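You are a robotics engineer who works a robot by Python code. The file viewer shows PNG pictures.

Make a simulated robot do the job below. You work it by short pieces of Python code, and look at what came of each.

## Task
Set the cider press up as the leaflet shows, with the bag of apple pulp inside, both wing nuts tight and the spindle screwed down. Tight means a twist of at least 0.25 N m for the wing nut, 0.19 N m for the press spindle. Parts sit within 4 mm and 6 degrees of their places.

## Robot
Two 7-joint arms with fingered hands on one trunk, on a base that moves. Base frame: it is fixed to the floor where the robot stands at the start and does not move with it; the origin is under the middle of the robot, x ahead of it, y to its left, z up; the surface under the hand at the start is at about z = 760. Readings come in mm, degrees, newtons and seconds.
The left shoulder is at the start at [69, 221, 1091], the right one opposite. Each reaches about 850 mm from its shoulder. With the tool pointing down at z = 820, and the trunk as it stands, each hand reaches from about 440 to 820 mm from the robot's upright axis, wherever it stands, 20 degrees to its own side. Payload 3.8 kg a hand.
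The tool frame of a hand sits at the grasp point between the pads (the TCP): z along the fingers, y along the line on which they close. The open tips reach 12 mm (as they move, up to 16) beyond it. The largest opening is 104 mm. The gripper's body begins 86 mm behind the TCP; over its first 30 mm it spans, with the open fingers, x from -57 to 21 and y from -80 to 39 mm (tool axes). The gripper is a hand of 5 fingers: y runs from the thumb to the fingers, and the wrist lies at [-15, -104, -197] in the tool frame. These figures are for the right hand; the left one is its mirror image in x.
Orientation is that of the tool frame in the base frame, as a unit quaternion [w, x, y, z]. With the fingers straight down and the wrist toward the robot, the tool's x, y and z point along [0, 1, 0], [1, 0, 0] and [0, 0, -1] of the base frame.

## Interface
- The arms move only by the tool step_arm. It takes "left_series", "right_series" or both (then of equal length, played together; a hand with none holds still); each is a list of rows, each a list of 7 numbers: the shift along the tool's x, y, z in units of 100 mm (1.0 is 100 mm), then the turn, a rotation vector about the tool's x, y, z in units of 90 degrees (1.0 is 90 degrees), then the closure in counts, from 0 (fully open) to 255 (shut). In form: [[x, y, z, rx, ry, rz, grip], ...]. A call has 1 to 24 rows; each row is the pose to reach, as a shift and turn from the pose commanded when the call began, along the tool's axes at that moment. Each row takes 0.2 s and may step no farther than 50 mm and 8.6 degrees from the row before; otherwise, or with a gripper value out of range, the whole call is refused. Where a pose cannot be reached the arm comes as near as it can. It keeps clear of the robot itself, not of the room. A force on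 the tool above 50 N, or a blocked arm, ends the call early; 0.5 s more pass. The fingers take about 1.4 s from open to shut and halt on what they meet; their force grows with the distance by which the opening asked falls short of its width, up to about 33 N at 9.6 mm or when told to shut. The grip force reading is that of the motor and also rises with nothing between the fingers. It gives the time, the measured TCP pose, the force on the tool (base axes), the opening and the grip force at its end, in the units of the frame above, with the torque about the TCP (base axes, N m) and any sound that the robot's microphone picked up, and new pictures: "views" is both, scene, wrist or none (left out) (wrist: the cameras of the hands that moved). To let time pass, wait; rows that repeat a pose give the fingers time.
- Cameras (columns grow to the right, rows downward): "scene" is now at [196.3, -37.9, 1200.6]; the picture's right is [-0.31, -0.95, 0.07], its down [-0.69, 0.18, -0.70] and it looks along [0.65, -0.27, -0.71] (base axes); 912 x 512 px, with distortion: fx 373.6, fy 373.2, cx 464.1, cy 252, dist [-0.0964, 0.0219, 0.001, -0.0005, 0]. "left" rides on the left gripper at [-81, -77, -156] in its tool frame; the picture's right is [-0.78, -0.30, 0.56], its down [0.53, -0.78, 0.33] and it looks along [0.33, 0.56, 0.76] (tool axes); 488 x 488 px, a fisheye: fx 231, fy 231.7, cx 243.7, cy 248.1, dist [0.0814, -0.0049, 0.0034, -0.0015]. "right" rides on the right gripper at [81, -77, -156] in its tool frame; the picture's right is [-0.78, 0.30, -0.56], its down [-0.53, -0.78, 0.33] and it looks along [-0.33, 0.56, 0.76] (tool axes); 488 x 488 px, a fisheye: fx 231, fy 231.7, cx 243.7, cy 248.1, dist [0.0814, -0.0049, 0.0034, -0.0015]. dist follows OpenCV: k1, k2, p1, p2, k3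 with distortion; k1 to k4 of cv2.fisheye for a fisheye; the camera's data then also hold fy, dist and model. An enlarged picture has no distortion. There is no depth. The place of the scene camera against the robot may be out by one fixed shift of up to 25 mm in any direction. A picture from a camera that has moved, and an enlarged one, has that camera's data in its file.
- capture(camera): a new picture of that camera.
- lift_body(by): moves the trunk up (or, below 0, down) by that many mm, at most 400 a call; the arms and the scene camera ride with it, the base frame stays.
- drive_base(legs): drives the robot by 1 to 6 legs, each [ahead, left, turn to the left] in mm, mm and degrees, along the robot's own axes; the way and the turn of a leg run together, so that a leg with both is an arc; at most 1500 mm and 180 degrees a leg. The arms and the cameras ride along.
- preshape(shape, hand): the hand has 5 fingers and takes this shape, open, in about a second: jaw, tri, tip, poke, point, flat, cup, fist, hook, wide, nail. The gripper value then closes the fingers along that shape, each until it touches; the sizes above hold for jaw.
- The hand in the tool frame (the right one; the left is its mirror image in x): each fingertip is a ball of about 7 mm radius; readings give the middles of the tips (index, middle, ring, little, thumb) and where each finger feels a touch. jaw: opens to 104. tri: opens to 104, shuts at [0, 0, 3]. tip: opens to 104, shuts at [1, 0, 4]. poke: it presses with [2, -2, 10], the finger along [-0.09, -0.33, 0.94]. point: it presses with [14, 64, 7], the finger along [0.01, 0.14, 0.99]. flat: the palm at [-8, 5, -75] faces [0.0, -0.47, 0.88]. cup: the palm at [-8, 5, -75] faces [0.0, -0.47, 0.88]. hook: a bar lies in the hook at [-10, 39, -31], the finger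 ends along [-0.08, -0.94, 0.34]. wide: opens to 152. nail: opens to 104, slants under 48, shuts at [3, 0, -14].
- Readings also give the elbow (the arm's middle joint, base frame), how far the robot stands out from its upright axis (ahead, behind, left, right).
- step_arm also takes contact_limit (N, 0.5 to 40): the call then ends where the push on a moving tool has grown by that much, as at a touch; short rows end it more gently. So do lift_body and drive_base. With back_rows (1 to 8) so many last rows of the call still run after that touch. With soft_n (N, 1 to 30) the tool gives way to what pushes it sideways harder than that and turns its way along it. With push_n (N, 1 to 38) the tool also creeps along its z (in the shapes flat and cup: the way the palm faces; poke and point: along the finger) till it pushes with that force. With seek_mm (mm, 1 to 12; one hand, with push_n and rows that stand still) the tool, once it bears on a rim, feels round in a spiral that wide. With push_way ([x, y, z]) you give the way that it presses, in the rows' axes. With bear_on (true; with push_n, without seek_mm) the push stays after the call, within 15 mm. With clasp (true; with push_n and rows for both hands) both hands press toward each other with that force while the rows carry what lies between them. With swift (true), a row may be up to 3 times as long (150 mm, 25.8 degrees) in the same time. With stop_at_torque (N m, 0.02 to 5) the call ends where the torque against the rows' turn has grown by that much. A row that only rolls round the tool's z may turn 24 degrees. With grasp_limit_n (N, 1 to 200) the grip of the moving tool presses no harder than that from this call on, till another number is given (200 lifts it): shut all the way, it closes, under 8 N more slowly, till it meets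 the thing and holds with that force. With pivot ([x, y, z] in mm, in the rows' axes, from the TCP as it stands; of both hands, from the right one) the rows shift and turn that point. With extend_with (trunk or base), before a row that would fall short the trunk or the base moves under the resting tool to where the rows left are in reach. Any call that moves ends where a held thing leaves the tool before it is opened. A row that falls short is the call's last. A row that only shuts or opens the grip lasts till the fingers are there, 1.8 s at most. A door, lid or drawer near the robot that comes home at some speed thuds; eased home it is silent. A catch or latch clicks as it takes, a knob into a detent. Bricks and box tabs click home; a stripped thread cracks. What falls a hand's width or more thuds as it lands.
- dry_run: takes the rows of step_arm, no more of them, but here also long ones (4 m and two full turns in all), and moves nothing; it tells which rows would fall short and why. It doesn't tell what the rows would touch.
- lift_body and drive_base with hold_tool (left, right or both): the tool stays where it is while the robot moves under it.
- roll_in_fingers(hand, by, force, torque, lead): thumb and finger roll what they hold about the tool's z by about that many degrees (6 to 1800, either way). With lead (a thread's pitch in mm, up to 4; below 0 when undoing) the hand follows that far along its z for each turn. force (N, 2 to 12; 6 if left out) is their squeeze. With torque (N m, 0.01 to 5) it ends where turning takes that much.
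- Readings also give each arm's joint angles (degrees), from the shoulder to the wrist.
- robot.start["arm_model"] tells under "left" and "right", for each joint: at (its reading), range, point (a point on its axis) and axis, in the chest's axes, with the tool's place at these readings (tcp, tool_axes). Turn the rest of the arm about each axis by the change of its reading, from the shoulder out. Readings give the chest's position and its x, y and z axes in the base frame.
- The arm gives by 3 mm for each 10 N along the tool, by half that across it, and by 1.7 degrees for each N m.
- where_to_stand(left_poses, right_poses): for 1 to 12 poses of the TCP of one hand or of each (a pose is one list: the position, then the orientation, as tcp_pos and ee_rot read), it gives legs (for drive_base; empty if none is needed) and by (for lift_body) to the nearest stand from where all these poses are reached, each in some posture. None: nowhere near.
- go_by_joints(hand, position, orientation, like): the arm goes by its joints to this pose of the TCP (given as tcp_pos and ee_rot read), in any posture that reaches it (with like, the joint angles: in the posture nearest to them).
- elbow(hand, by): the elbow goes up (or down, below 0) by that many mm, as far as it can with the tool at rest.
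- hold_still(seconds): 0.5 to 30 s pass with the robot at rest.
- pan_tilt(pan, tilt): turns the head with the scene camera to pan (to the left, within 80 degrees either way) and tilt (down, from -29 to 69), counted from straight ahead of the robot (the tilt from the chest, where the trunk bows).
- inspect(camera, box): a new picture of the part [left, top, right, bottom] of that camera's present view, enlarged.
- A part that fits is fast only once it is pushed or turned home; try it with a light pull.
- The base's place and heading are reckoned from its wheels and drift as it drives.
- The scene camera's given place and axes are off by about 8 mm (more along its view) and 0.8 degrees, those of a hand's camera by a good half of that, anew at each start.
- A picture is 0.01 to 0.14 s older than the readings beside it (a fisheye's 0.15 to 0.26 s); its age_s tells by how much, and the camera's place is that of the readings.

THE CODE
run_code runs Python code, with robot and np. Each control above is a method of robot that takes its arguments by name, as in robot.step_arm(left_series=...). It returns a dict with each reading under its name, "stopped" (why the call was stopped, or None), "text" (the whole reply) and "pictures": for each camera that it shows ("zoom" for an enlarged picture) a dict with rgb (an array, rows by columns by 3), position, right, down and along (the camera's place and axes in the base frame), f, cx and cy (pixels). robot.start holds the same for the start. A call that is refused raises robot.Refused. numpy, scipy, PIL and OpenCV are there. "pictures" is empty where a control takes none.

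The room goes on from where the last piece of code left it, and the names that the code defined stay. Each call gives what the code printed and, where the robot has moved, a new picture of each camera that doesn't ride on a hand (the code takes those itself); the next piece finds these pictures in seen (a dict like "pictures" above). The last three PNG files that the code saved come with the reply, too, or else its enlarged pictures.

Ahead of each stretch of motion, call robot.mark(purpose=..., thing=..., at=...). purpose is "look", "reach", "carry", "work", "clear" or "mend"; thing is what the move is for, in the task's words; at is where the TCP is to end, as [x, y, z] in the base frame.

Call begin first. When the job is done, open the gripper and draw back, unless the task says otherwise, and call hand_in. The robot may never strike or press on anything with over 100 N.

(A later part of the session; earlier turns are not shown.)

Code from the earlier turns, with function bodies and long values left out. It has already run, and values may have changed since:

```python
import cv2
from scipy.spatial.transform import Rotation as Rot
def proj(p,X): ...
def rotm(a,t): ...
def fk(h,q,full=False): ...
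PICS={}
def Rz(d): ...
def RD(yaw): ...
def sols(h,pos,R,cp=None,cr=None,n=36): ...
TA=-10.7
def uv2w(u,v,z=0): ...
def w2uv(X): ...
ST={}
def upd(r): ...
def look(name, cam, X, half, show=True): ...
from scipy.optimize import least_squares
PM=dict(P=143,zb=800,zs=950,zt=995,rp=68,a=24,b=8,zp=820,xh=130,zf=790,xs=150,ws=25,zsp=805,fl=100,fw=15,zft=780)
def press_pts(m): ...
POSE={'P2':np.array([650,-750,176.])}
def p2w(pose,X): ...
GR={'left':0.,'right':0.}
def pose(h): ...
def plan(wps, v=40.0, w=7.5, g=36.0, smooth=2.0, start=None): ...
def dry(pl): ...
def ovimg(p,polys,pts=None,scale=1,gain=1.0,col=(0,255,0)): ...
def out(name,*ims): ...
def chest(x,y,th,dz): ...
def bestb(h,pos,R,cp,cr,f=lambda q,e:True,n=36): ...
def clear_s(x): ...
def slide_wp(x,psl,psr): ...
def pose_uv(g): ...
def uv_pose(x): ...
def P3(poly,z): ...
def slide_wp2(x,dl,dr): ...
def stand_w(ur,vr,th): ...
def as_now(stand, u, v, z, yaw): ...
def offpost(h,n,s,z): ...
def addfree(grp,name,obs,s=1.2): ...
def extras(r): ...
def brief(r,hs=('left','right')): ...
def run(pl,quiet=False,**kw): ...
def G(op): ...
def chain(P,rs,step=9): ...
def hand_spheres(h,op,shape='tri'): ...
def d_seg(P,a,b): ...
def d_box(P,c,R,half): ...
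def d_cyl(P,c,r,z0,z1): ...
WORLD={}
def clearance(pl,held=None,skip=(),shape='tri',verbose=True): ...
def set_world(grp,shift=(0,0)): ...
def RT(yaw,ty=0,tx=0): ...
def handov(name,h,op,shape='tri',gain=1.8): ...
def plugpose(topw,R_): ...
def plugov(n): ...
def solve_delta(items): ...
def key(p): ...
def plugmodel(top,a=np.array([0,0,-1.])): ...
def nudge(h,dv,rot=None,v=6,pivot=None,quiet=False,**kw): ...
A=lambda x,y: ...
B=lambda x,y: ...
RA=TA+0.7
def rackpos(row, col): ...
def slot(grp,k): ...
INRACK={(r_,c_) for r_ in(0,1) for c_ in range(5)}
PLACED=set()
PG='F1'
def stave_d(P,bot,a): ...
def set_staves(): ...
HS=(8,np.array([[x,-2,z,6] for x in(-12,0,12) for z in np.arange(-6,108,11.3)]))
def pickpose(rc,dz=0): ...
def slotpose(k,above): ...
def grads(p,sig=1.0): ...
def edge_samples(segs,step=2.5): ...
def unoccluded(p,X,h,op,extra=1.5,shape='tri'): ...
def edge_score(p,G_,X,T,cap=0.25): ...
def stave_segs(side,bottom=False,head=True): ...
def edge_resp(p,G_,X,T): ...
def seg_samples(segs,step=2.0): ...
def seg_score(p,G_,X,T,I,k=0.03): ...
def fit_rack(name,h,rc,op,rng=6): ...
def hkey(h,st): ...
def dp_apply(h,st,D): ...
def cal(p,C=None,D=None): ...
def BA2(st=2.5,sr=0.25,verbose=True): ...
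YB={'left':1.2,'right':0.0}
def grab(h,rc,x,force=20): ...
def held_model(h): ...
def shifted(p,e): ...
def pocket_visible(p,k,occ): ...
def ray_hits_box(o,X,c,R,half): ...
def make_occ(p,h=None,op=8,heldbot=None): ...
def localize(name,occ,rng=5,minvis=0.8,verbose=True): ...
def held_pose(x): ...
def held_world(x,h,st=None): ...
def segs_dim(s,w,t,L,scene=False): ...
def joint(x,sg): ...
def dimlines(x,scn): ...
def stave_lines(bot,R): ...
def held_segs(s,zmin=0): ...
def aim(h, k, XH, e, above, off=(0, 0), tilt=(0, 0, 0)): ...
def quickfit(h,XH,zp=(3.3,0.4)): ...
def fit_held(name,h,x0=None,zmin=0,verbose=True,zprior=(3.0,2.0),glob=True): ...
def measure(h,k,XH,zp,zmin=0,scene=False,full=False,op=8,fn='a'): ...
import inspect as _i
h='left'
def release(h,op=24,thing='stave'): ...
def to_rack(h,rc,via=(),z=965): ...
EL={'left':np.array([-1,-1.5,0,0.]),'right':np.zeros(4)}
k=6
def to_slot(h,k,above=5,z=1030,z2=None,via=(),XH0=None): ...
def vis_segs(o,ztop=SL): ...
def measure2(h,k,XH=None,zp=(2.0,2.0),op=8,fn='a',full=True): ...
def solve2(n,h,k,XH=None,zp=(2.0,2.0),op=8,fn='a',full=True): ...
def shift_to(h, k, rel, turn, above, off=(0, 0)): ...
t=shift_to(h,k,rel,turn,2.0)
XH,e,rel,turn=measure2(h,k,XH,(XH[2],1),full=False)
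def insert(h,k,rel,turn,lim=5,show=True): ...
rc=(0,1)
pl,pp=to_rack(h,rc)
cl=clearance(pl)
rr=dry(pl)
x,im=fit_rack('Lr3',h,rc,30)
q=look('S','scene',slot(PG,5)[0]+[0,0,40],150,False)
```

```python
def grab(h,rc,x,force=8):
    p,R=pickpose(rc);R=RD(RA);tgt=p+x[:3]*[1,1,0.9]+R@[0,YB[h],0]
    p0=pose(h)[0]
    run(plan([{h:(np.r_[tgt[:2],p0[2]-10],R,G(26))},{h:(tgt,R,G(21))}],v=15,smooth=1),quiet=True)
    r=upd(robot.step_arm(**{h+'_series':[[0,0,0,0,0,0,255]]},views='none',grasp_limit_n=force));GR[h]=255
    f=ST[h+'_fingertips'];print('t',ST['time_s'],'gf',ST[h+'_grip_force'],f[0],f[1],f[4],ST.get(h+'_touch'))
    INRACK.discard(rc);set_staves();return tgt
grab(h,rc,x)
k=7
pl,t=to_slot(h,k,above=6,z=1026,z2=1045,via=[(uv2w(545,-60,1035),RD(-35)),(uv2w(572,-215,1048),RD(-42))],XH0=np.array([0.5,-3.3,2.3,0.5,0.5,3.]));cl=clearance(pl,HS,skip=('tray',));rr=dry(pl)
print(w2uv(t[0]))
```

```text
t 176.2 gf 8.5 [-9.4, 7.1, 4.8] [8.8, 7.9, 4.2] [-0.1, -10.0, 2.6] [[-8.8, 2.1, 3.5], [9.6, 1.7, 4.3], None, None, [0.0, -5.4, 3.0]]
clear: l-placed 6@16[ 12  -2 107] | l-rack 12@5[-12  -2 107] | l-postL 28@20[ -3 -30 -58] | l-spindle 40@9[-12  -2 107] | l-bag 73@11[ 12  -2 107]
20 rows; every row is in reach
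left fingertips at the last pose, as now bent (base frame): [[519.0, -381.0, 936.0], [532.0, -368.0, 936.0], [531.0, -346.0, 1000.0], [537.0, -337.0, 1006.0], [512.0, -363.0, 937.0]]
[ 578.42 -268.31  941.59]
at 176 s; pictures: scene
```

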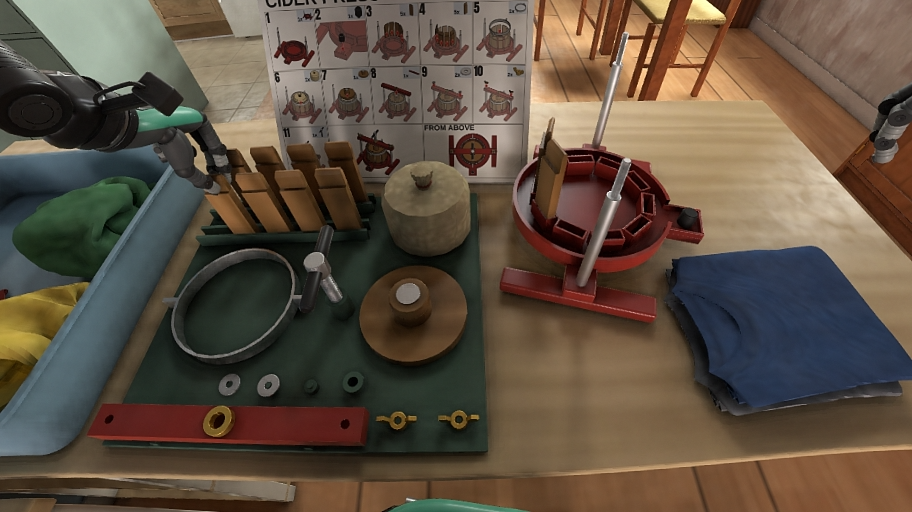

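```python
XH0={'left':np.array([0.5,-3.3,2.3,0.5,0.5,3.]),'right':np.array([0,-2,3,0,0,0.])}
def to_slot(h,k,above=6,z=1026,z2=None,via=(),side=(0,0)):
    p,R=pose(h);z2=z if z2 is None else z2
    t=aim(h,k,XH0[h],EL[h],above);sd=Rz(slot(PG,k)[1])@[side[0],side[1],0]
    w=[{h:(p+[0,0,26],R,None),'v':18},{h:(np.r_[p[:2],z],R,None)}]+[{h:(v_[0],v_[1],None)} for v_ in via]+[{h:(np.r_[t[0][:2],z2]+sd,t[1],None)},{h:(t[0]+[0,0,16]+sd*0.1,t[1],None),'v':36},{h:t,'v':18}]
    pl=plan(w,v=45,w=8.1,smooth=1.5)
    cl=clearance({h:pl[h]+[(t[0]-[0,0,30],t[1],255)]},HS,skip=('tray',));rr=dry({h:pl[h]+[(t[0]-[0,0,30],t[1],255)]})
    return pl,t,cl,'every row is in reach' in rr['text']
pl,t,cl,ok=to_slot(h,k,z=1026,z2=1045,via=[(uv2w(545,-60,1035),RD(-35)),(uv2w(566,-215,1050),RD(-42))],side=(0,-9))
if ok and cl>7.5:
    robot.mark(purpose='carry',thing='stave',at=list(t[0]))
    r=run(pl)
    XH,e,rel,turn=measure2(h,k,None,(2.3,1.5))
```

```text
clear: l-placed 8@21[12 -2 -6] | l-rack 11@5[-12  -2 107] | l-postL 19@21[ -5 -35 -90] | l-spindle 40@9[-12  -2 107] | l-bag 73@11[ 12  -2 107]
21 rows; every row is in reach
left fingertips at the last pose, as now bent (base frame): [[519.0, -381.0, 906.0], [532.0, -368.0, 906.0], [531.0, -346.0, 970.0], [537.0, -337.0, 976.0], [512.0, -363.0, 907.0]]
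t=180.6 stopped=None
 left: [ 518.1 -369.7  941.6] yaw -41.5 z[ 0.   -0.01 -1.  ] F[0.7, -0.8, 0.5] T[-0.04, -0.01, 0.03] open 2.3 gf 8.7 q[ 80  16 -64 100  44 -88  47] elb[ 444   22 1021]
 {'left_touch': [[-7.6, 2.5, 3.4], [8.6, 2.7, 4.1], None, None, [-0.1, -4.1, 3.7]]}
L48w cam corr [-1.68 -0.83  1.49  0.15] pockets [0, 1, 2, 8, 9] rms 0.28
L48t cam corr [ 3.3   4.22  1.01 -0.75] pockets [0, 9] rms 0.28
hand only: rel [-6.28  1.63  9.18] held [ 0.78 -2.94  0.63  3.48  0.86 -0.15]
>> both: rel [-5.    4.03  3.03] turn [0.27 3.38 4.11] held [ 3.26 -0.77  6.84  3.9   0.86 -1.13] score 1.05 scene pts 139
at 181 s; pictures: scene, a.png
```

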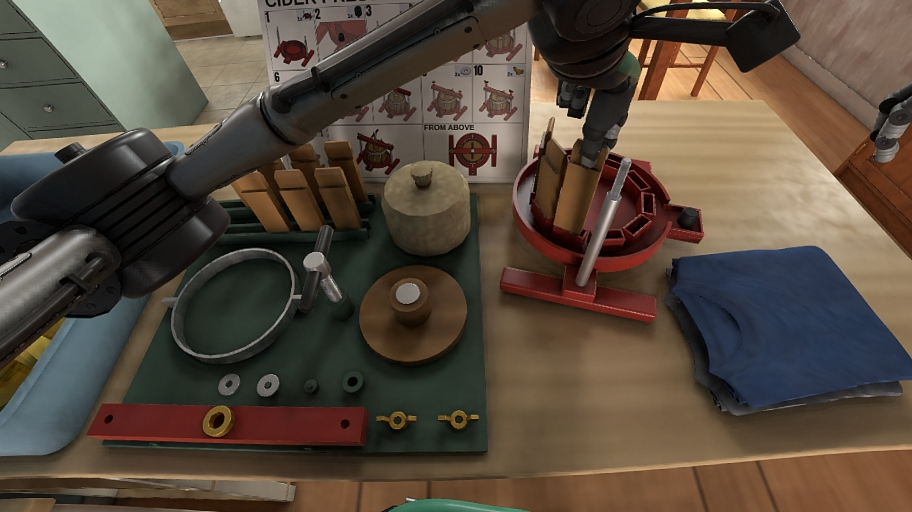

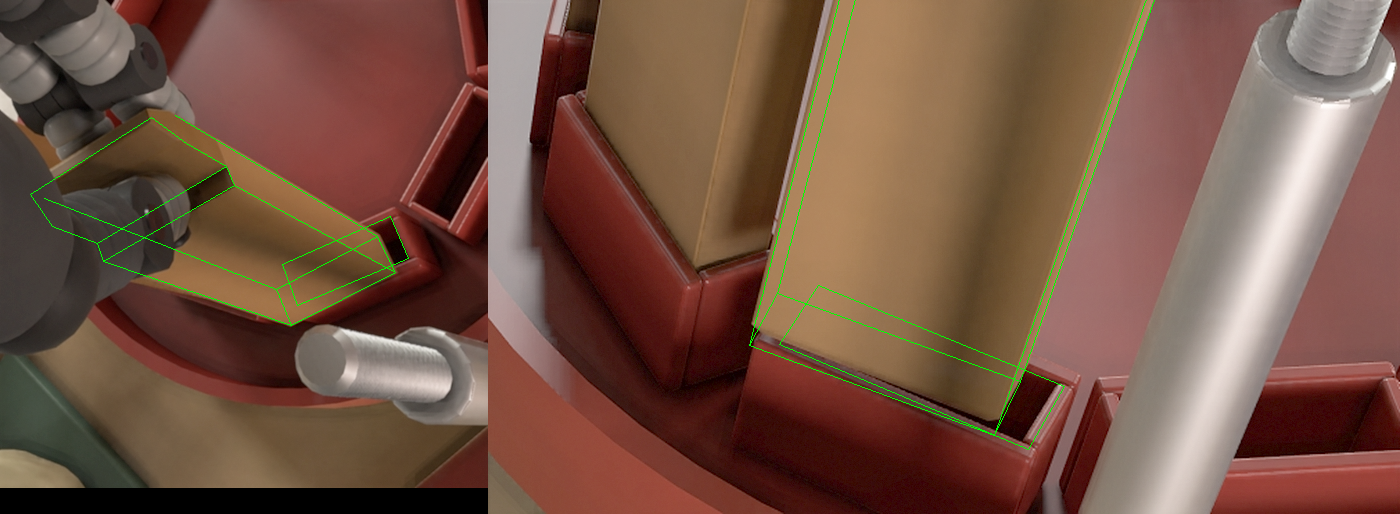

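```python
for n in ['L46t','L47t','L48t']:
    p=cal(PICS[n]);print(n,p['position'],p['along'],p['right'],p['st']['chest position'])
def gray(p): return np.log(p['rgb'].astype(np.float32).mean(2)+12)
def match_pts(p0,p1,X,win=14,rng=12):
    # where do the points X (true, seen in the trusted picture p0) show up in p1
    g0=gray(p0);g1=gray(p1);u0=proj(p0,X);u1=proj(p1,X);O=[]
    for x,a,b in zip(X,u0,u1):
        if min(*a,*b)<win+rng+2 or max(a[0],b[0])>g0.shape[1]-win-rng-2 or max(a[1],b[1])>g0.shape[0]-win-rng-2: continue
        T=cv2.getRectSubPix(g0,(2*win+1,2*win+1),tuple(map(float,a)));S=cv2.getRectSubPix(g1,(2*(win+rng)+1,)*2,tuple(map(float,b)))
        m=cv2.matchTemplate(S,T,cv2.TM_CCOEFF_NORMED);j,i=np.unravel_index(m.argmax(),m.shape)
        if m[j,i]<0.9 or min(i,j)==0 or max(i,j)==2*rng: continue
        dx=0.5*(m[j,i-1]-m[j,i+1])/(m[j,i-1]-2*m[j,i]+m[j,i+1]);dy=0.5*(m[j-1,i]-m[j+1,i])/(m[j-1,i]-2*m[j,i]+m[j+1,i])
        O.append((x,b+[i+dx-rng,j+dy-rng]))
    return O
def press_feats():
    d=press_pts(PM);return p2w(POSE[PG],np.array([d[n] for n in d if (n[0]=='p' and len(n)==4) or n[:2] in('sp','ff','fb','to','sh')]))
def loc_ref(name,ref):
    p1=cal(PICS[name]);O=match_pts(ref,p1,press_feats());X=np.array([o[0] for o in O]);U=np.array([o[1] for o in O])
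    f=lambda x:np.r_[((proj(shifted(p1,x),X)-U)/0.5).ravel(),x/[5,5,3,0.6]]
    s=least_squares(f,np.zeros(4),loss='cauchy');r=np.linalg.norm(s.fun[:-4].reshape(-1,2),axis=1)*0.5
    print(name,'scene corr',s.x,'pts',len(O),'median px %.2f'%np.median(r));return s.x
SREF=shifted(cal(PICS['L47t']),np.array([0.03,-2.02,-0.95,0.32]))
print(loc_ref('L46t',SREF),loc_ref('L48t',SREF))
src=_i.getsource(solve2).replace("es=localize(n+'t',make_occ(cal(PICS[n+'t']),h,op,(b1,R1)),minvis=0.85)","es=loc_ref(n+'t',SREF)").replace("(2.0,0.5),(1.0,0.25)):\n            r=minimize(lambda x:-sc(x,sg),","(2.0,0.5),(1.0,0.25)):\n            r=minimize(lambda x:-sc(x,sg)+4e-3*((XH[2]-x[2]-zp[0])/zp[1])**2,")
exec(src);SOLVE2=src
XH,e,rel,turn=solve2('L48',h,k,None,(2.3,1.5))
```

```text
L46t [ 225.37 -187.73 1194.38] [ 0.6  -0.08 -0.8 ] [-0.18 -0.98 -0.04] [57.2, -142.7, 1114.4]
L47t [ 225.37 -187.63 1194.48] [ 0.6  -0.08 -0.8 ] [-0.18 -0.98 -0.04] [57.1, -142.7, 1114.4]
L48t [ 225.57 -187.73 1193.68] [ 0.6  -0.08 -0.8 ] [-0.18 -0.98 -0.04] [57.4, -143.0, 1114.3]
L46t scene corr [ 0.39 -2.08 -1.32  0.33] pts 35 median px 0.20
L48t scene corr [ 0.23 -2.04 -1.23  0.31] pts 28 median px 0.26
[ 0.39 -2.08 -1.32  0.33] [ 0.23 -2.04 -1.23  0.31]
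L48w cam corr [-1.68 -0.83  1.49  0.15] pockets [0, 1, 2, 8, 9] rms 0.28
L48t scene corr [ 0.23 -2.04 -1.23  0.31] pts 28 median px 0.26
hand only: rel [-6.28  1.63  9.18] held [ 0.78 -2.94  0.63  3.48  0.86 -0.15]
>> both: rel [-5.62  3.12  5.38] turn [0.24 3.25 3.81] held [ 2.41 -1.67  4.47  3.77  0.82 -0.82] score 1.14 scene pts 138
at 181 s; pictures: a.png
```

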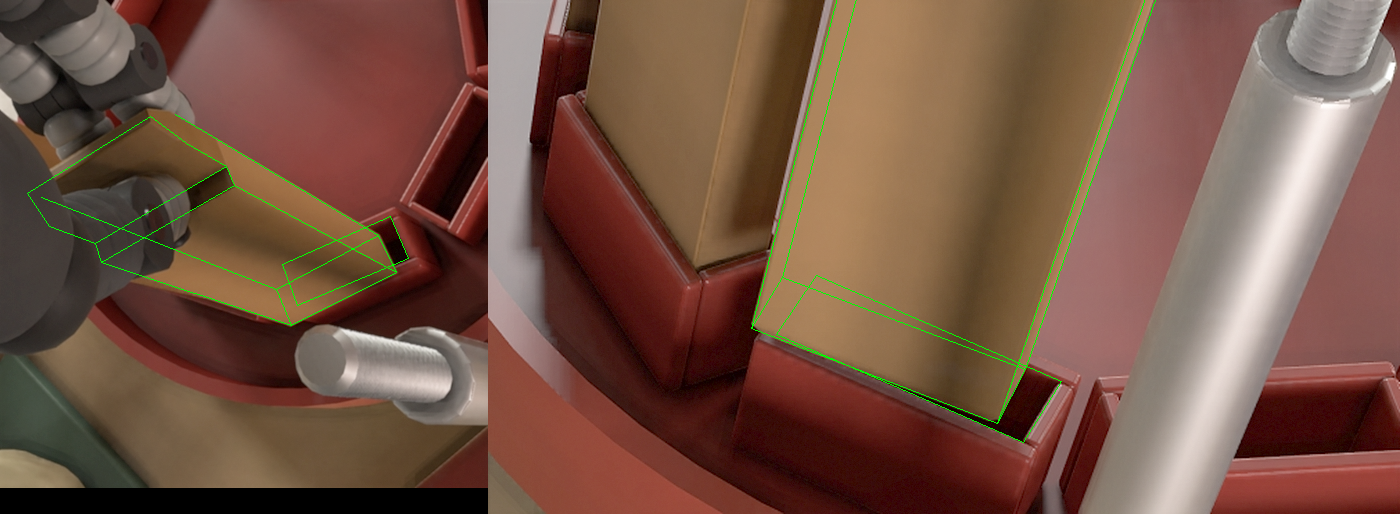

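```python
def shift_to(h,k,rel,turn,above,off=(0,0)):
    p,R=pose(h);c,y=slot(PG,k);d=Rz(y)@(np.array([off[0],off[1],above])-rel)
    rv=np.array([turn[0]*(abs(turn[0])>2.5),turn[1]*(abs(turn[1])>2.5),turn[2]*(abs(turn[2])>1.2)])
    Q=Rot.from_rotvec(np.radians(-Rz(y)@rv)).as_matrix();b,_=held_world(XH,h)
    return b+Q@(p-b)+d,Q@R,None
def line_up(h,k,above=2.2):
    global XH,e,rel,turn
    t=shift_to(h,k,rel,turn,above)
    robot.mark(purpose='carry',thing='stave',at=list(t[0]))
    r=run(plan([{h:t}],v=5,w=3,smooth=1),quiet=True)
    XH,e,rel,turn=measure2(h,k,XH,(XH[2],1),full=False)
def good(): return abs(rel[0])+abs(turn[2])*0.3<1.3 and abs(rel[1])<1.2 and abs(turn[2])<2.2
line_up(h,k);print(good())
```

```text
L49w cam corr [-2.33 -0.06 -0.72 -0.08] pockets [0, 1, 2, 8, 9] rms 0.14
L49t scene corr [ 0.19 -1.96 -1.07  0.33] pts 29 median px 0.17
hand only: rel [ 1.04 -1.53  0.74] held [ 1.77 -2.56  2.38  3.27 -0.91  1.29]
>> both: rel [ 1.23 -1.66  1.74] turn [-1.1  -0.78 -2.72] held [ 1.2  -2.82  1.36  3.   -0.71  1.87] score 1.00 scene pts 141
False
at 182 s; pictures: scene, a.png
```

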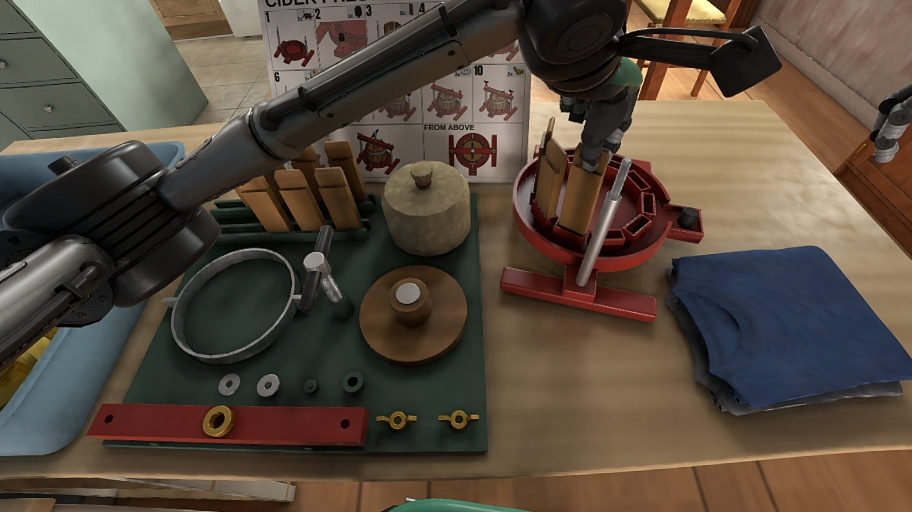

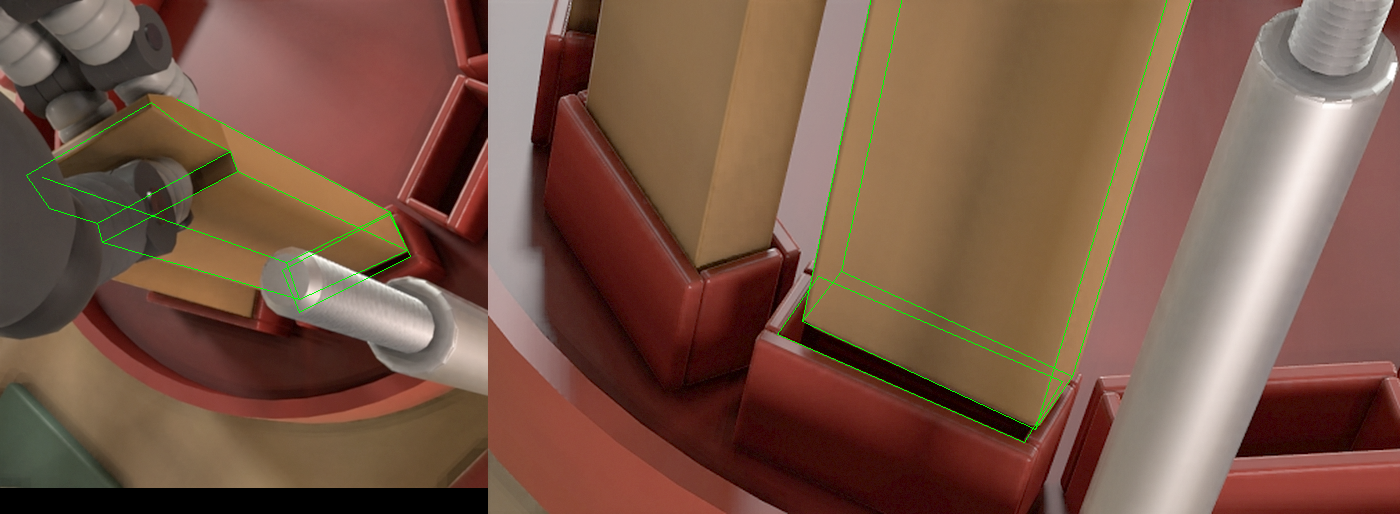

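```python
def line_up(h,k,above=2.0,gain=0.8):
    global XH,e,rel,turn
    t=shift_to(h,k,rel*[gain,gain,1],turn*[1,1,gain],above)
    robot.mark(purpose='carry',thing='stave',at=list(t[0]))
    r=run(plan([{h:t}],v=5,w=3,smooth=1),quiet=True)
    XH,e,rel,turn=measure2(h,k,XH,(XH[2],1),full=False,fn='m')
line_up(h,k);print(good())
if good(): dep=insert(h,k,rel,turn)
```

```text
L50w cam corr [-1.25  0.46  0.47 -0.24] pockets [0, 1, 2, 8, 9] rms 0.23
L50t scene corr [ 0.25 -1.91 -1.1   0.31] pts 30 median px 0.20
hand only: rel [-1.24 -1.79  4.3 ] held [ 0.37 -3.2   0.77  3.29 -1.08  1.75]
>> both: rel [-0.44 -1.46  3.33] turn [-1.31 -0.57 -0.15] held [ 0.46 -2.49  1.79  3.27 -0.94  1.38] score 1.09 scene pts 140
False
at 182 s; pictures: scene, m.png
```

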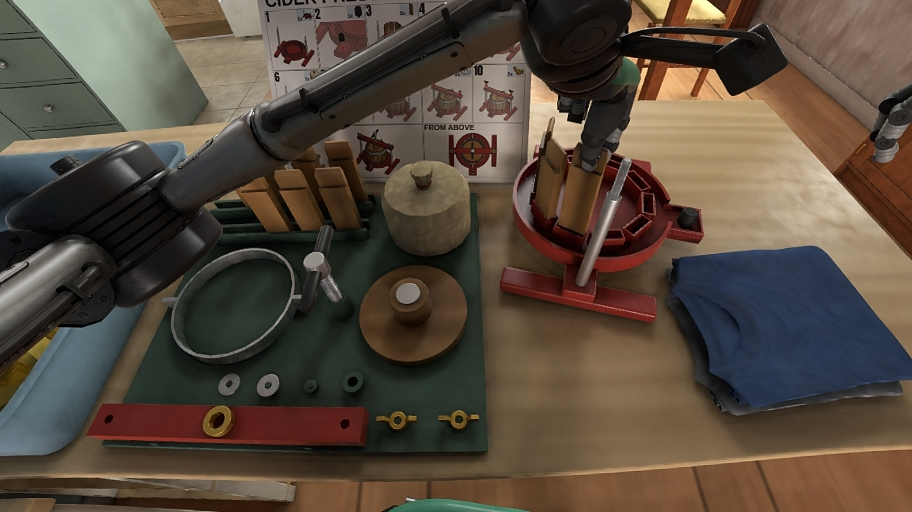

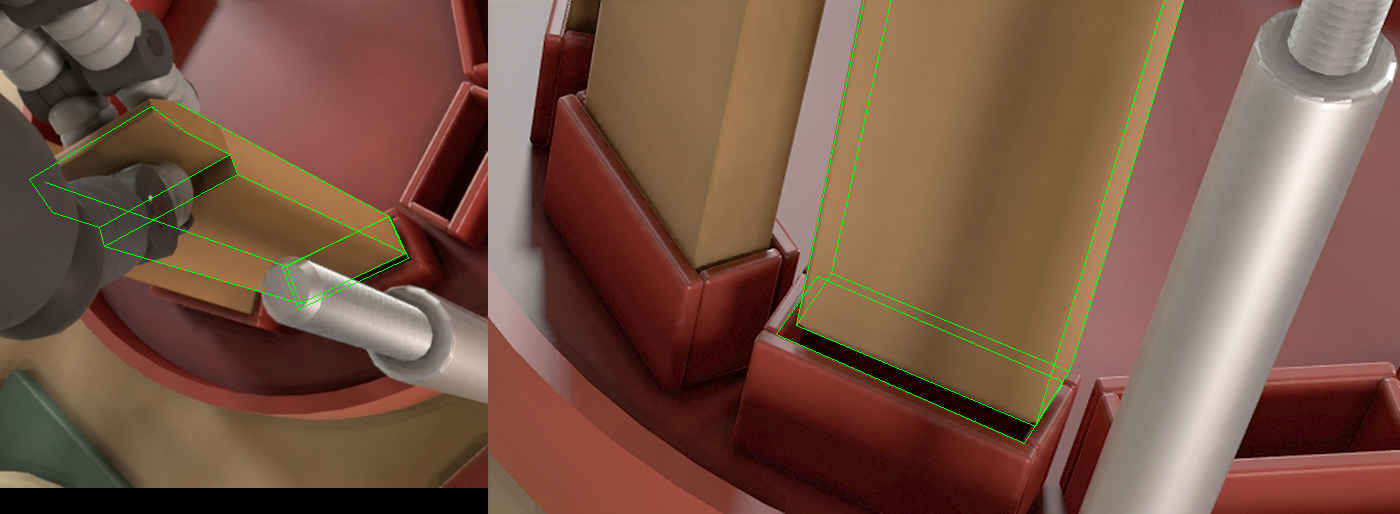

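```python
dep=insert(h,k,rel,turn)
```

```text
t=184.8 stopped=stopped in row 9 (left hand): the force on the tool changed by as much as was asked; the commanded pose now lies on the row's line, as far along as the tool got
 left: [ 517.8 -372.9  911.9] yaw -43.1 z[ 0.04 -0.05 -1.  ] F[-0.5, 0.4, -1.6] T[-0.03, 0.05, 0.01] open 2.9 gf 8.1 q[ 76  18 -65 103  39 -82  48] elb[ 437   33 1001]
 {'left_touch': [[-9.4, 2.3, 2.7], [8.9, 2.1, 4.5], None, None, [-0.3, -5.3, 3.3]]}
depth 23.1
at 185 s; pictures: scene, a.png
```

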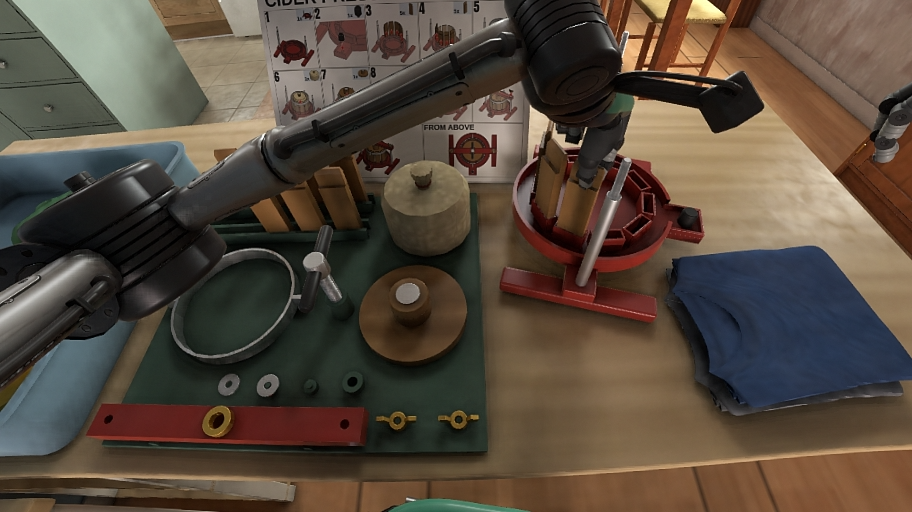

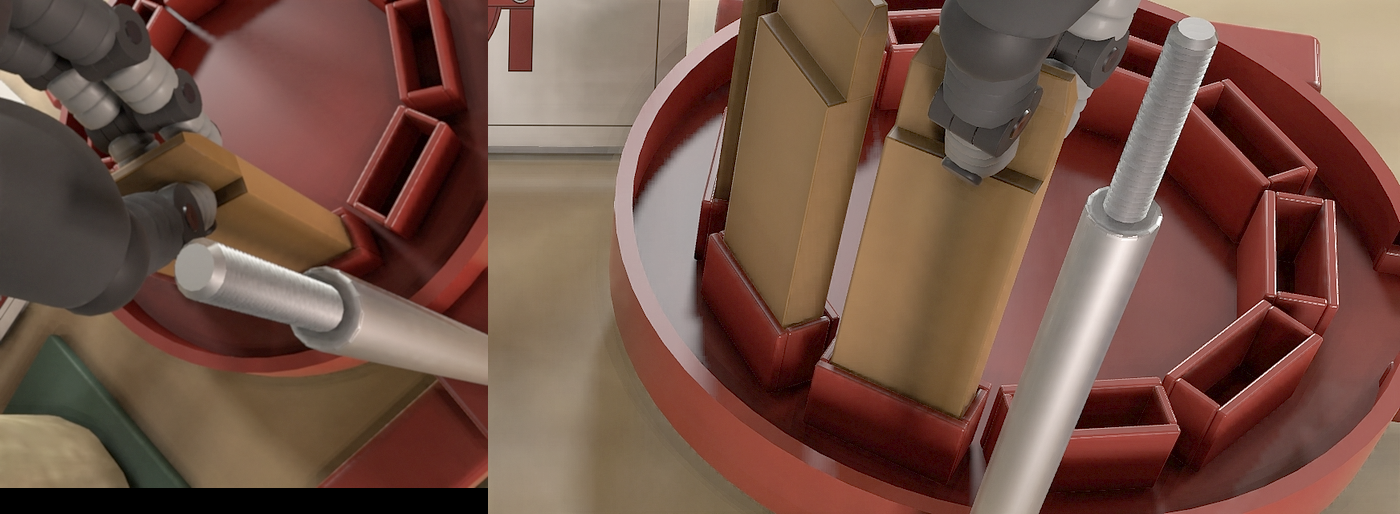

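```python
PLACED.add(7);set_staves();EL['left']=e.copy()
print(robot.start['arm_model']['right'])
```

```text
{'at': [60.34, 126.62, -28.81, 134.12, 109.43, -56.35, 25.08], 'range': [[-66.0, 170.0], [-23.0, 147.0], [-147.0, 147.0], [2.0, 144.0], [-164.0, 164.0], [-115.0, 115.0], [-172.0, 172.0]], 'point': [[39.7, -152.0, 0.2], [39.7, -221.0, 0.2], [-5.7, -291.3, 26.1], [-88.9, -463.9, 103.3], [11.8, -449.8, 142.7], [215.5, -371.2, 188.2], [256.9, -371.2, 152.0]], 'axis': [[0.0, -1.0, 0.0001], [-0.4946, -0.0001, -0.8691], [-0.5184, -0.8026, 0.2951], [-0.3729, 0.5227, 0.7666], [0.9133, 0.3525, 0.2039], [0.2783, -0.9059, 0.3192], [0.7535, -0.0001, -0.6574]], 'slides': [False, False, False, False, False, False, False], 'tcp': [358.3, -356.2, 16.7], 'tool_axes': [[0.0003, 1.0, 0.0002], [0.9785, -0.0003, 0.2061], [0.2061, 0.0001, -0.9785]]}
at 185 s; pictures: none, as the robot has not moved
```

```python
import time
def tposes():
    L=[]
    for k_ in(4,3,2,1,0,9,8):
        for ab in(-24,105): L.append((f's{k_}',*slotpose(k_,ab)))
    for rc_ in((0,2),(1,1),(1,4),(0,4)):
        for dz in(0,145): L.append((f'r{rc_}',*pickpose(rc_,dz)))
    return L
def evalA(ur,vr,th,dz,h='right',f=lambda q,e:q[5]<0):
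    x,y,hd=stand_w(ur,vr,th);cp,cr=chest(x,y,hd,dz);o={}
    for n,p,R in tposes(): o[n]=min(o.get(n,99),bestb(h,p,R,cp,cr,f,18)[0])
    return {k_:int(v) for k_,v in o.items()}
t0=time.time()
for s in [(50,-80,45,75),(60,-150,60,75),(60,-120,45,75),(60,-120,-8,13),(60,-120,30,75),(60,-180,45,75)]:
    print(s,evalA(*s),round(time.time()-t0))
# hand clearance at the pockets
for k_ in(4,3,2,1,0,9,8):
    p,R=slotpose(k_,-26);S=hand_spheres('right',26);P=p+S[:,:3]@R.T
    print(k_,w2uv(p),{n:round((f(P)-S[:,3]).min()) for n,f in WORLD.items() if n in('postL','postR','leaflet')})
```

```text
(50, -80, 45, 75) {'s4': 13, 's3': 3, 's2': 0, 's1': 15, 's0': 18, 's9': 21, 's8': 2, 'r(0, 2)': 22, 'r(1, 1)': 27, 'r(1, 4)': 23, 'r(0, 4)': 25} 0
(60, -150, 60, 75) {'s4': 15, 's3': 7, 's2': 8, 's1': 12, 's0': 14, 's9': 13, 's8': -1, 'r(0, 2)': 21, 'r(1, 1)': 27, 'r(1, 4)': 30, 'r(0, 4)': 22} 0
(60, -120, 45, 75) {'s4': 12, 's3': 3, 's2': 4, 's1': 17, 's0': 16, 's9': 15, 's8': -1, 'r(0, 2)': 26, 'r(1, 1)': 30, 'r(1, 4)': 30, 'r(0, 4)': 23} 0
(60, -120, -8, 13) {'s4': -1, 's3': -1, 's2': -1, 's1': -1, 's0': 31, 's9': 38, 's8': 25, 'r(0, 2)': -1, 'r(1, 1)': -1, 'r(1, 4)': -1, 'r(0, 4)': 3} 0
(60, -120, 30, 75) {'s4': 8, 's3': -1, 's2': 2, 's1': 19, 's0': 34, 's9': 18, 's8': 2, 'r(0, 2)': 31, 'r(1, 1)': 17, 'r(1, 4)': 29, 'r(0, 4)': 30} 0
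(60, -180, 45, 75) {'s4': 12, 's3': 4, 's2': 8, 's1': 20, 's0': 24, 's9': 9, 's8': -1, 'r(0, 2)': 31, 'r(1, 1)': 32, 'r(1, 4)': 28, 'r(0, 4)': 21} 1
4 [ 693.77 -262.56  911.5 ] {'postL': 124, 'postR': 80, 'leaflet': -1}
3 [ 709.72 -305.51  911.5 ] {'postL': 155, 'postR': 17, 'leaflet': 11}
2 [ 697.37 -349.63  911.5 ] {'postL': 155, 'postR': 13, 'leaflet': 83}
1 [ 661.45 -378.06  911.5 ] {'postL': 139, 'postR': 46, 'leaflet': 118}
0 [ 615.67 -379.95  911.5 ] {'postL': 117, 'postR': 87, 'leaflet': 154}
9 [ 577.53 -354.58  911.5 ] {'postL': 80, 'postR': 124, 'leaflet': 178}
8 [ 561.58 -311.63  911.5 ] {'postL': 17, 'postR': 155, 'leaflet': 171}
at 185 s; pictures: none, as the robot has not moved
```

```python
def arm_clear(h,q,cp,cr,names=('leaflet','postL','postR')):
    p,R,P,A=fk(h,q,True);P=cp+P@cr.T
    S=np.array(chain([P[2],P[3]],[55,68],30)+chain([P[3],P[4],P[5],P[6]],[68,45,45,45],30))
    return min((WORLD[n](S[:,:3])-S[:,3]).min() for n in names)
def hand_clear(h,p,R,op=26,names=('leaflet','postL','postR')):
    S=hand_spheres(h,op);P=p+S[:,:3]@R.T;return min((WORLD[n](P)-S[:,3]).min() for n in names)
for h_ in('right','left'):
    for k_ in(4,3,2,1,0,9,8):
        p,R=slotpose(k_,-26);print(h_,k_,[round(hand_clear(h_,p,R@rotm([0,1,0],np.radians(ty)))) for ty in(-20,-15,-10,0,10,15,20)])
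```

```text
right 4 [-26, -25, -18, -1, 6, 4, 9]
right 3 [-5, -1, 4, 11, -17, -31, -39]
right 2 [35, 29, 23, 13, 7, 6, 0]
right 1 [69, 64, 60, 46, 29, 21, 14]
right 0 [95, 98, 94, 87, 79, 74, 69]
right 9 [47, 55, 64, 80, 90, 90, 90]
right 8 [-5, -1, 4, 17, 30, 36, 37]
left 4 [-11, -21, -27, -17, 0, 8, 15]
left 3 [0, 6, 1, -14, -30, -31, -32]
left 2 [37, 36, 30, 17, 4, -1, -5]
left 1 [90, 90, 90, 80, 64, 55, 47]
left 0 [69, 74, 79, 87, 94, 98, 95]
left 9 [14, 21, 29, 46, 60, 64, 69]
left 8 [0, 6, 7, 13, 23, 29, 35]
at 185 s; pictures: none, as the robot has not moved
```

```python
FL=rotm([0,0,1],np.pi)
def marg(h,p,R,cp,cr,n=18,cl=False):
    so=[s for s in sols(h,p,R,cp,cr,n) if s[0][5]<0]
    if cl: so=[s for s in so if arm_clear(h,s[0],cp,cr)>15]
    return max([s[2] for s in so],default=-1)
res=[]
for h_ in('left','right'):
  for vr in(-300,-240,-180,-120,-60,0):
    for th in(-60,-45,-30,-15,-8,0,15,30,45,60):
      for dz in(13,75,150,220):
        x,y,hd=stand_w(60,vr,th);cp,cr=chest(x,y,hd,dz)
        pk=[min(marg(h_,pickpose(rc_,z_)[0],RD(RA+180),cp,cr) for z_ in(0,145)) for rc_ in((0,2),(0,3),(0,4))]
        if max(pk)<5: continue
        sl=[min(marg(h_,slotpose(k_,z_)[0],slotpose(k_,z_)[1]@FL,cp,cr) for z_ in(-24,105)) for k_ in(4,3,2)]
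        res.append((min(sorted(pk)[1:]+sl[:2]),h_,vr,th,dz,np.round(pk),np.round(sl)))
res.sort(key=lambda a:-a[0])
for r_ in res[:25]: print(r_)
for h_ in('left','right'):
    print(h_,[round(hand_clear(h_,pickpose(rc_)[0],RD(RA+180))) for rc_ in((0,2),(0,3),(0,4))],[round(hand_clear(h_,slotpose(k_,-26)[0],slotpose(k_,0)[1]@FL)) for k_ in(4,3,2,1)])
```

```text
(np.float64(23.000905555701294), 'left', -180, -45, 220, array([21., 23., 23.]), array([23., 34., 50.]))
(np.float64(22.97444907798456), 'right', 0, 60, 150, array([15., 23., 24.]), array([28., 37., 33.]))
(np.float64(21.872041886095516), 'right', 0, 45, 220, array([-1., 22., 24.]), array([34., 39., 37.]))
(np.float64(21.70303426896126), 'left', -60, -60, 220, array([21., 22., 24.]), array([22., 32., 55.]))
(np.float64(21.420827662646673), 'right', 0, 60, 220, array([21., 21., 26.]), array([35., 37., 36.]))
(np.float64(21.335044727146624), 'right', -60, 60, 220, array([24., 21., 21.]), array([37., 32., 29.]))
(np.float64(21.049902728142428), 'left', -240, -45, 220, array([19., 21., 23.]), array([25., 37., 43.]))
(np.float64(21.044956693787583), 'left', -120, -60, 150, array([24., 22., 21.]), array([21., 26., 41.]))
(np.float64(20.94929136542504), 'left', -120, -45, 220, array([23., 23., 21.]), array([21., 40., 55.]))
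(np.float64(20.84407789123381), 'left', -240, -60, 150, array([18., 21., 24.]), array([24., 26., 28.]))
(np.float64(20.841025484636873), 'left', 0, -60, 220, array([23., 25., 27.]), array([21., 35., 54.]))
(np.float64(20.75855099138002), 'left', -180, -60, 150, array([21., 24., 22.]), array([21., 32., 33.]))
(np.float64(20.435678257539763), 'left', -60, -45, 220, array([22., 20., 19.]), array([23., 41., 54.]))
(np.float64(19.5579815429236), 'left', -240, -45, 150, array([20., 20., 18.]), array([20., 30., 39.]))
(np.float64(19.119138936575922), 'left', -120, -60, 220, array([19., 21., 22.]), array([19., 33., 45.]))
(np.float64(19.101366161121447), 'left', -180, -60, 220, array([17., 19., 21.]), array([26., 36., 37.]))
(np.float64(19.080358370156347), 'left', -300, -45, 150, array([15., 19., 20.]), array([23., 32., 34.]))
(np.float64(18.773824448324405), 'right', -60, 60, 150, array([19., 15., 23.]), array([34., 29., 26.]))
(np.float64(18.45380493707168), 'left', -300, -60, 150, array([10., 18., 20.]), array([22., 22., 24.]))
(np.float64(18.379934981767178), 'left', 0, -45, 150, array([18., 18., 19.]), array([22., 35., 47.]))
(np.float64(18.17980428624405), 'left', -300, -45, 220, array([-1., 18., 21.]), array([25., 35., 37.]))
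(np.float64(17.87185430489518), 'left', -240, -30, 220, array([-1., 19., 18.]), array([24., 42., 58.]))
(np.float64(17.70393491209677), 'left', -180, -30, 220, array([19., 18., 16.]), array([26., 44., 53.]))
(np.float64(17.66354603631872), 'left', -60, -45, 150, array([17., 18., 18.]), array([23., 35., 47.]))
(np.float64(17.317181904153017), 'right', -120, 60, 220, array([-1., 17., 21.]), array([31., 27., 25.]))
left [42, 38, 35] [33, 22, 7, 47]
right [44, 40, 37] [33, 7, 22, 55]
at 185 s; pictures: none, as the robot has not moved
```

```python
def table(h_,ur,vr,th,dz,cl=False):
    x,y,hd=stand_w(ur,vr,th);cp,cr=chest(x,y,hd,dz)
    M=lambda ps:int(min(marg(h_,p,R,cp,cr,24,cl) for p,R in ps))
    pr={rc_:M([(pickpose(rc_,z_)[0],RD(RA+180)) for z_ in(0,145)]) for rc_ in((0,2),(0,3),(0,4))}
    pn={rc_:M([pickpose(rc_,z_) for z_ in(0,145)]) for rc_ in((1,1),(1,2),(1,3),(1,4),(0,2),(0,4))}
    sr={k_:M([(slotpose(k_,z_)[0],slotpose(k_,z_)[1]@FL) for z_ in(-24,105)]) for k_ in(4,3,2,1,8)}
    sn={k_:M([slotpose(k_,z_) for z_ in(-24,105)]) for k_ in(2,1,0,9,8)}
    print(h_,(ur,vr,th,dz),'pickrev',list(pr.values()),'picknorm',list(pn.values()),'slotrev',sr,'slotnorm',sn)
for s in[(60,-120,-8,13),(60,-120,-8,120),(60,-120,-8,220),(60,-200,-8,150),(60,-200,-20,150),(60,-200,-20,220),(60,-160,-30,150)]: table('left',*s)
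for s in[(60,-120,20,75),(60,-60,20,75),(60,-60,30,150),(60,-60,45,150),(60,0,45,150),(60,0,45,220),(60,-60,60,220),(60,0,60,150),(60,0,50,180),(60,-30,50,180)]: table('right',*s)
```

```text
left (60, -120, -8, 13) pickrev [-1, -1, -1] picknorm [42, 37, 37, 37, 25, 24] slotrev {4: -1, 3: 9, 2: 11, 1: -1, 8: -1} slotnorm {2: -1, 1: -1, 0: -1, 9: -1, 8: 22}
left (60, -120, -8, 120) pickrev [3, 2, -1] picknorm [49, 46, 45, 45, 32, 31] slotrev {4: -1, 3: -1, 2: -1, 1: -1, 8: -1} slotnorm {2: -1, 1: -1, 0: -1, 9: -1, 8: 21}
left (60, -120, -8, 220) pickrev [-1, -1, -1] picknorm [56, 53, 51, 52, 38, 38] slotrev {4: -1, 3: -1, 2: -1, 1: -1, 8: -1} slotnorm {2: -1, 1: -1, 0: -1, 9: -1, 8: 16}
left (60, -200, -8, 150) pickrev [-1, -1, -1] picknorm [59, 53, 49, 47, 39, 33] slotrev {4: 17, 3: 22, 2: 23, 1: 17, 8: -1} slotnorm {2: -1, 1: -1, 0: -1, 9: 11, 8: 35}
left (60, -200, -20, 150) pickrev [11, 13, 13] picknorm [48, 43, 39, 36, 31, 23] slotrev {4: 26, 3: 41, 2: 46, 1: 44, 8: 11} slotnorm {2: -1, 1: -1, 0: -1, 9: 21, 8: 33}
left (60, -200, -20, 220) pickrev [-1, -1, -1] picknorm [50, 48, 43, 41, 35, 28] slotrev {4: 32, 3: 38, 2: 39, 1: 35, 8: -1} slotnorm {2: -1, 1: -1, 0: -1, 9: 23, 8: 31}
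left (60, -160, -30, 150) pickrev [16, 17, 16] picknorm [37, 34, 30, 28, 22, 16] slotrev {4: 25, 3: 40, 2: 53, 1: 54, 8: 17} slotnorm {2: -1, 1: -1, 0: -1, 9: 21, 8: 30}
right (60, -120, 20, 75) pickrev [-1, -1, -1] picknorm [-1, 13, 29, 39, 21, 35] slotrev {4: 46, 3: 39, 2: 30, 1: 17, 8: 9} slotnorm {2: -1, 1: 17, 0: 37, 9: 22, 8: 8}
right (60, -60, 20, 75) pickrev [-1, -1, -1] picknorm [16, 31, 39, 34, 32, 33] slotrev {4: 48, 3: 43, 2: 34, 1: 22, 8: 8} slotnorm {2: -1, 1: 13, 0: 31, 9: 28, 8: 10}
right (60, -60, 30, 150) pickrev [-1, -1, -1] picknorm [27, 37, 38, 38, 34, 35] slotrev {4: 43, 3: 38, 2: 36, 1: 31, 8: 15} slotnorm {2: -1, 1: 22, 0: 35, 9: 25, 8: 6}
right (60, -60, 45, 150) pickrev [-1, 15, 18] picknorm [36, 34, 30, 33, 31, 24] slotrev {4: 35, 3: 31, 2: 28, 1: 27, 8: 22} slotnorm {2: 9, 1: 21, 0: 21, 9: 22, 8: 2}
right (60, 0, 45, 150) pickrev [16, 18, 13] picknorm [34, 30, 33, 27, 27, 16] slotrev {4: 38, 3: 36, 2: 33, 1: 34, 8: 21} slotnorm {2: -1, 1: 16, 0: 23, 9: 27, 8: 9}
right (60, 0, 45, 220) pickrev [-1, 23, 19] picknorm [35, 37, 38, 32, 30, 21] slotrev {4: 34, 3: 39, 2: 36, 1: 33, 8: 27} slotnorm {2: -1, 1: -1, 0: 24, 9: 28, 8: 12}
right (60, -60, 60, 220) pickrev [22, 24, 23] picknorm [34, 36, 33, 27, 28, 16] slotrev {4: 36, 3: 31, 2: 29, 1: 29, 8: 23} slotnorm {2: -1, 1: 17, 0: 19, 9: 22, 8: 6}
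right (60, 0, 60, 150) pickrev [19, 19, 20] picknorm [29, 28, 21, 16, 18, 5] slotrev {4: 30, 3: 36, 2: 33, 1: 32, 8: 25} slotnorm {2: -1, 1: 13, 0: 18, 9: 23, 8: 12}
right (60, 0, 50, 180) pickrev [21, 18, 18] picknorm [31, 33, 31, 25, 26, 14] slotrev {4: 36, 3: 36, 2: 33, 1: 33, 8: 24} slotnorm {2: -1, 1: 15, 0: 20, 9: 26, 8: 10}
right (60, -30, 50, 180) pickrev [19, 19, 18] picknorm [32, 32, 35, 28, 26, 17] slotrev {4: 37, 3: 33, 2: 30, 1: 31, 8: 23} slotnorm {2: -1, 1: 17, 0: 19, 9: 28, 8: 6}
at 185 s; pictures: none, as the robot has not moved
```

```python
def tbl2(ur,vr,th,dz):
    x,y,hd=stand_w(ur,vr,th);cp,cr=chest(x,y,hd,dz)
    M=lambda h_,ps:int(min(marg(h_,p,R,cp,cr,24) for p,R in ps))
    pn=[M('right',[pickpose(rc_,z_) for z_ in(0,145)]) for rc_ in((1,2),(1,3),(1,4))]
    sn=[M('right',[slotpose(k_,z_) for z_ in(-24,105)]) for k_ in(1,0,9)]
    U=lambda u,v,z,yaw:(uv2w(u,v,z),RD(yaw+TA))
    hl=[M('left',[U(490,287,780,0)]),M('left',[U(661,-221,z_,-16) for z_ in(910,1030)])]
    hr=[M('right',[U(490,103,z_,0) for z_ in(780,1000)]),M('right',[U(611,-397,z_,-16) for z_ in(910,1030)])]
    fp=[M('right',[U(768,-346,960,y_)]) for y_ in(-30,0,45,90)]
    wa=[M('right',[U(386,155,770,y_)]) for y_ in(0,45,90)];nu=[M('right',[U(347,-56,775,y_)]) for y_ in(0,45,90)]
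    print((ur,vr,th,dz),'pick',pn,'slots',sn,'hoop L',hl,'R',hr,'farpost',fp,'washer',wa,'nut',nu)
for vr in(-60,-100,-140):
    for th in(0,8,16):
        for dz in(60,150): tbl2(60,vr,th,dz)
tbl2(60,-120,-8,13);tbl2(60,-120,-8,100)
```

```text
(60, -60, 0, 60) pick [-1, 9, 22] slots [-1, 32, 40] hoop L [23, 16] R [20, 37] farpost [45, 54, 22, -1] washer [10, 24, 27] nut [12, 8, 18]
(60, -60, 0, 150) pick [-1, -1, 13] slots [-1, 39, 44] hoop L [41, 8] R [16, 41] farpost [43, 44, -1, -1] washer [8, 22, 22] nut [29, 26, 36]
(60, -60, 8, 60) pick [9, 23, 34] slots [7, 35, 33] hoop L [29, 1] R [26, 30] farpost [45, 55, 45, -1] washer [15, 31, 36] nut [8, 4, 13]
(60, -60, 8, 150) pick [-1, 14, 28] slots [-1, 39, 37] hoop L [46, -1] R [24, 34] farpost [49, 59, 23, -1] washer [15, 29, 31] nut [26, 22, 30]
(60, -60, 16, 60) pick [25, 36, 37] slots [11, 31, 29] hoop L [35, -1] R [31, 25] farpost [38, 56, 51, -1] washer [18, 35, 41] nut [5, -1, 7]
(60, -60, 16, 150) pick [13, 29, 41] slots [16, 37, 32] hoop L [53, -1] R [30, 28] farpost [48, 66, 45, -1] washer [22, 36, 40] nut [22, 18, 26]
(60, -100, 0, 60) pick [-1, -1, 12] slots [-1, 34, 37] hoop L [27, 25] R [12, 35] farpost [42, 53, 32, -1] washer [2, 16, 19] nut [18, 13, 22]
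(60, -100, 0, 150) pick [-1, -1, -1] slots [-1, 41, 41] hoop L [44, 19] R [6, 39] farpost [43, 46, -1, -1] washer [-1, 13, 13] nut [34, 30, 39]
(60, -100, 8, 60) pick [-1, 13, 27] slots [12, 37, 30] hoop L [32, 11] R [21, 28] farpost [41, 52, 50, -1] washer [9, 23, 28] nut [15, 8, 16]
(60, -100, 8, 150) pick [-1, -1, 18] slots [-1, 44, 34] hoop L [50, 3] R [16, 32] farpost [51, 61, 33, -1] washer [6, 21, 22] nut [31, 26, 34]
(60, -100, 16, 60) pick [13, 28, 39] slots [14, 36, 25] hoop L [39, -1] R [28, 22] farpost [40, 53, 51, -1] washer [14, 31, 37] nut [11, 4, 11]
(60, -100, 16, 150) pick [-1, 19, 32] slots [19, 41, 28] hoop L [57, -1] R [25, 26] farpost [46, 63, 50, -1] washer [13, 28, 32] nut [28, 22, 29]
(60, -140, 0, 60) pick [-1, -1, 0] slots [-1, 36, 34] hoop L [32, 32] R [3, 34] farpost [44, 56, 37, -1] washer [-1, 8, 10] nut [22, 18, 26]
(60, -140, 0, 150) pick [-1, -1, -1] slots [-1, 43, 39] hoop L [49, 27] R [-1, 38] farpost [41, 47, -1, -1] washer [-1, 4, 3] nut [29, 35, 43]
(60, -140, 8, 60) pick [-1, -1, 17] slots [16, 38, 28] hoop L [37, 20] R [12, 27] farpost [38, 49, 54, -1] washer [0, 15, 20] nut [21, 14, 21]
(60, -140, 8, 150) pick [-1, -1, 1] slots [-1, 46, 32] hoop L [55, 14] R [5, 31] farpost [48, 60, 38, -1] washer [-1, 12, 13] nut [30, 31, 38]
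(60, -140, 16, 60) pick [-1, 18, 31] slots [17, 31, 22] hoop L [43, 6] R [22, 20] farpost [38, 50, 56, -1] washer [8, 24, 29] nut [17, 9, 15]
(60, -140, 16, 150) pick [-1, -1, 23] slots [22, 46, 25] hoop L [62, -1] R [16, 24] farpost [47, 60, 54, -1] washer [3, 20, 23] nut [30, 27, 33]
(60, -120, -8, 13) pick [-1, -1, -1] slots [-1, 32, 38] hoop L [19, 41] R [-1, 36] farpost [38, 45, -1, -1] washer [-1, 4, 7] nut [19, 13, 22]
(60, -120, -8, 100) pick [-1, -1, -1] slots [-1, 36, 46] hoop L [33, 39] R [-1, 41] farpost [29, 37, -1, -1] washer [-1, 4, 3] nut [28, 27, 37]
at 185 s; pictures: none, as the robot has not moved
```

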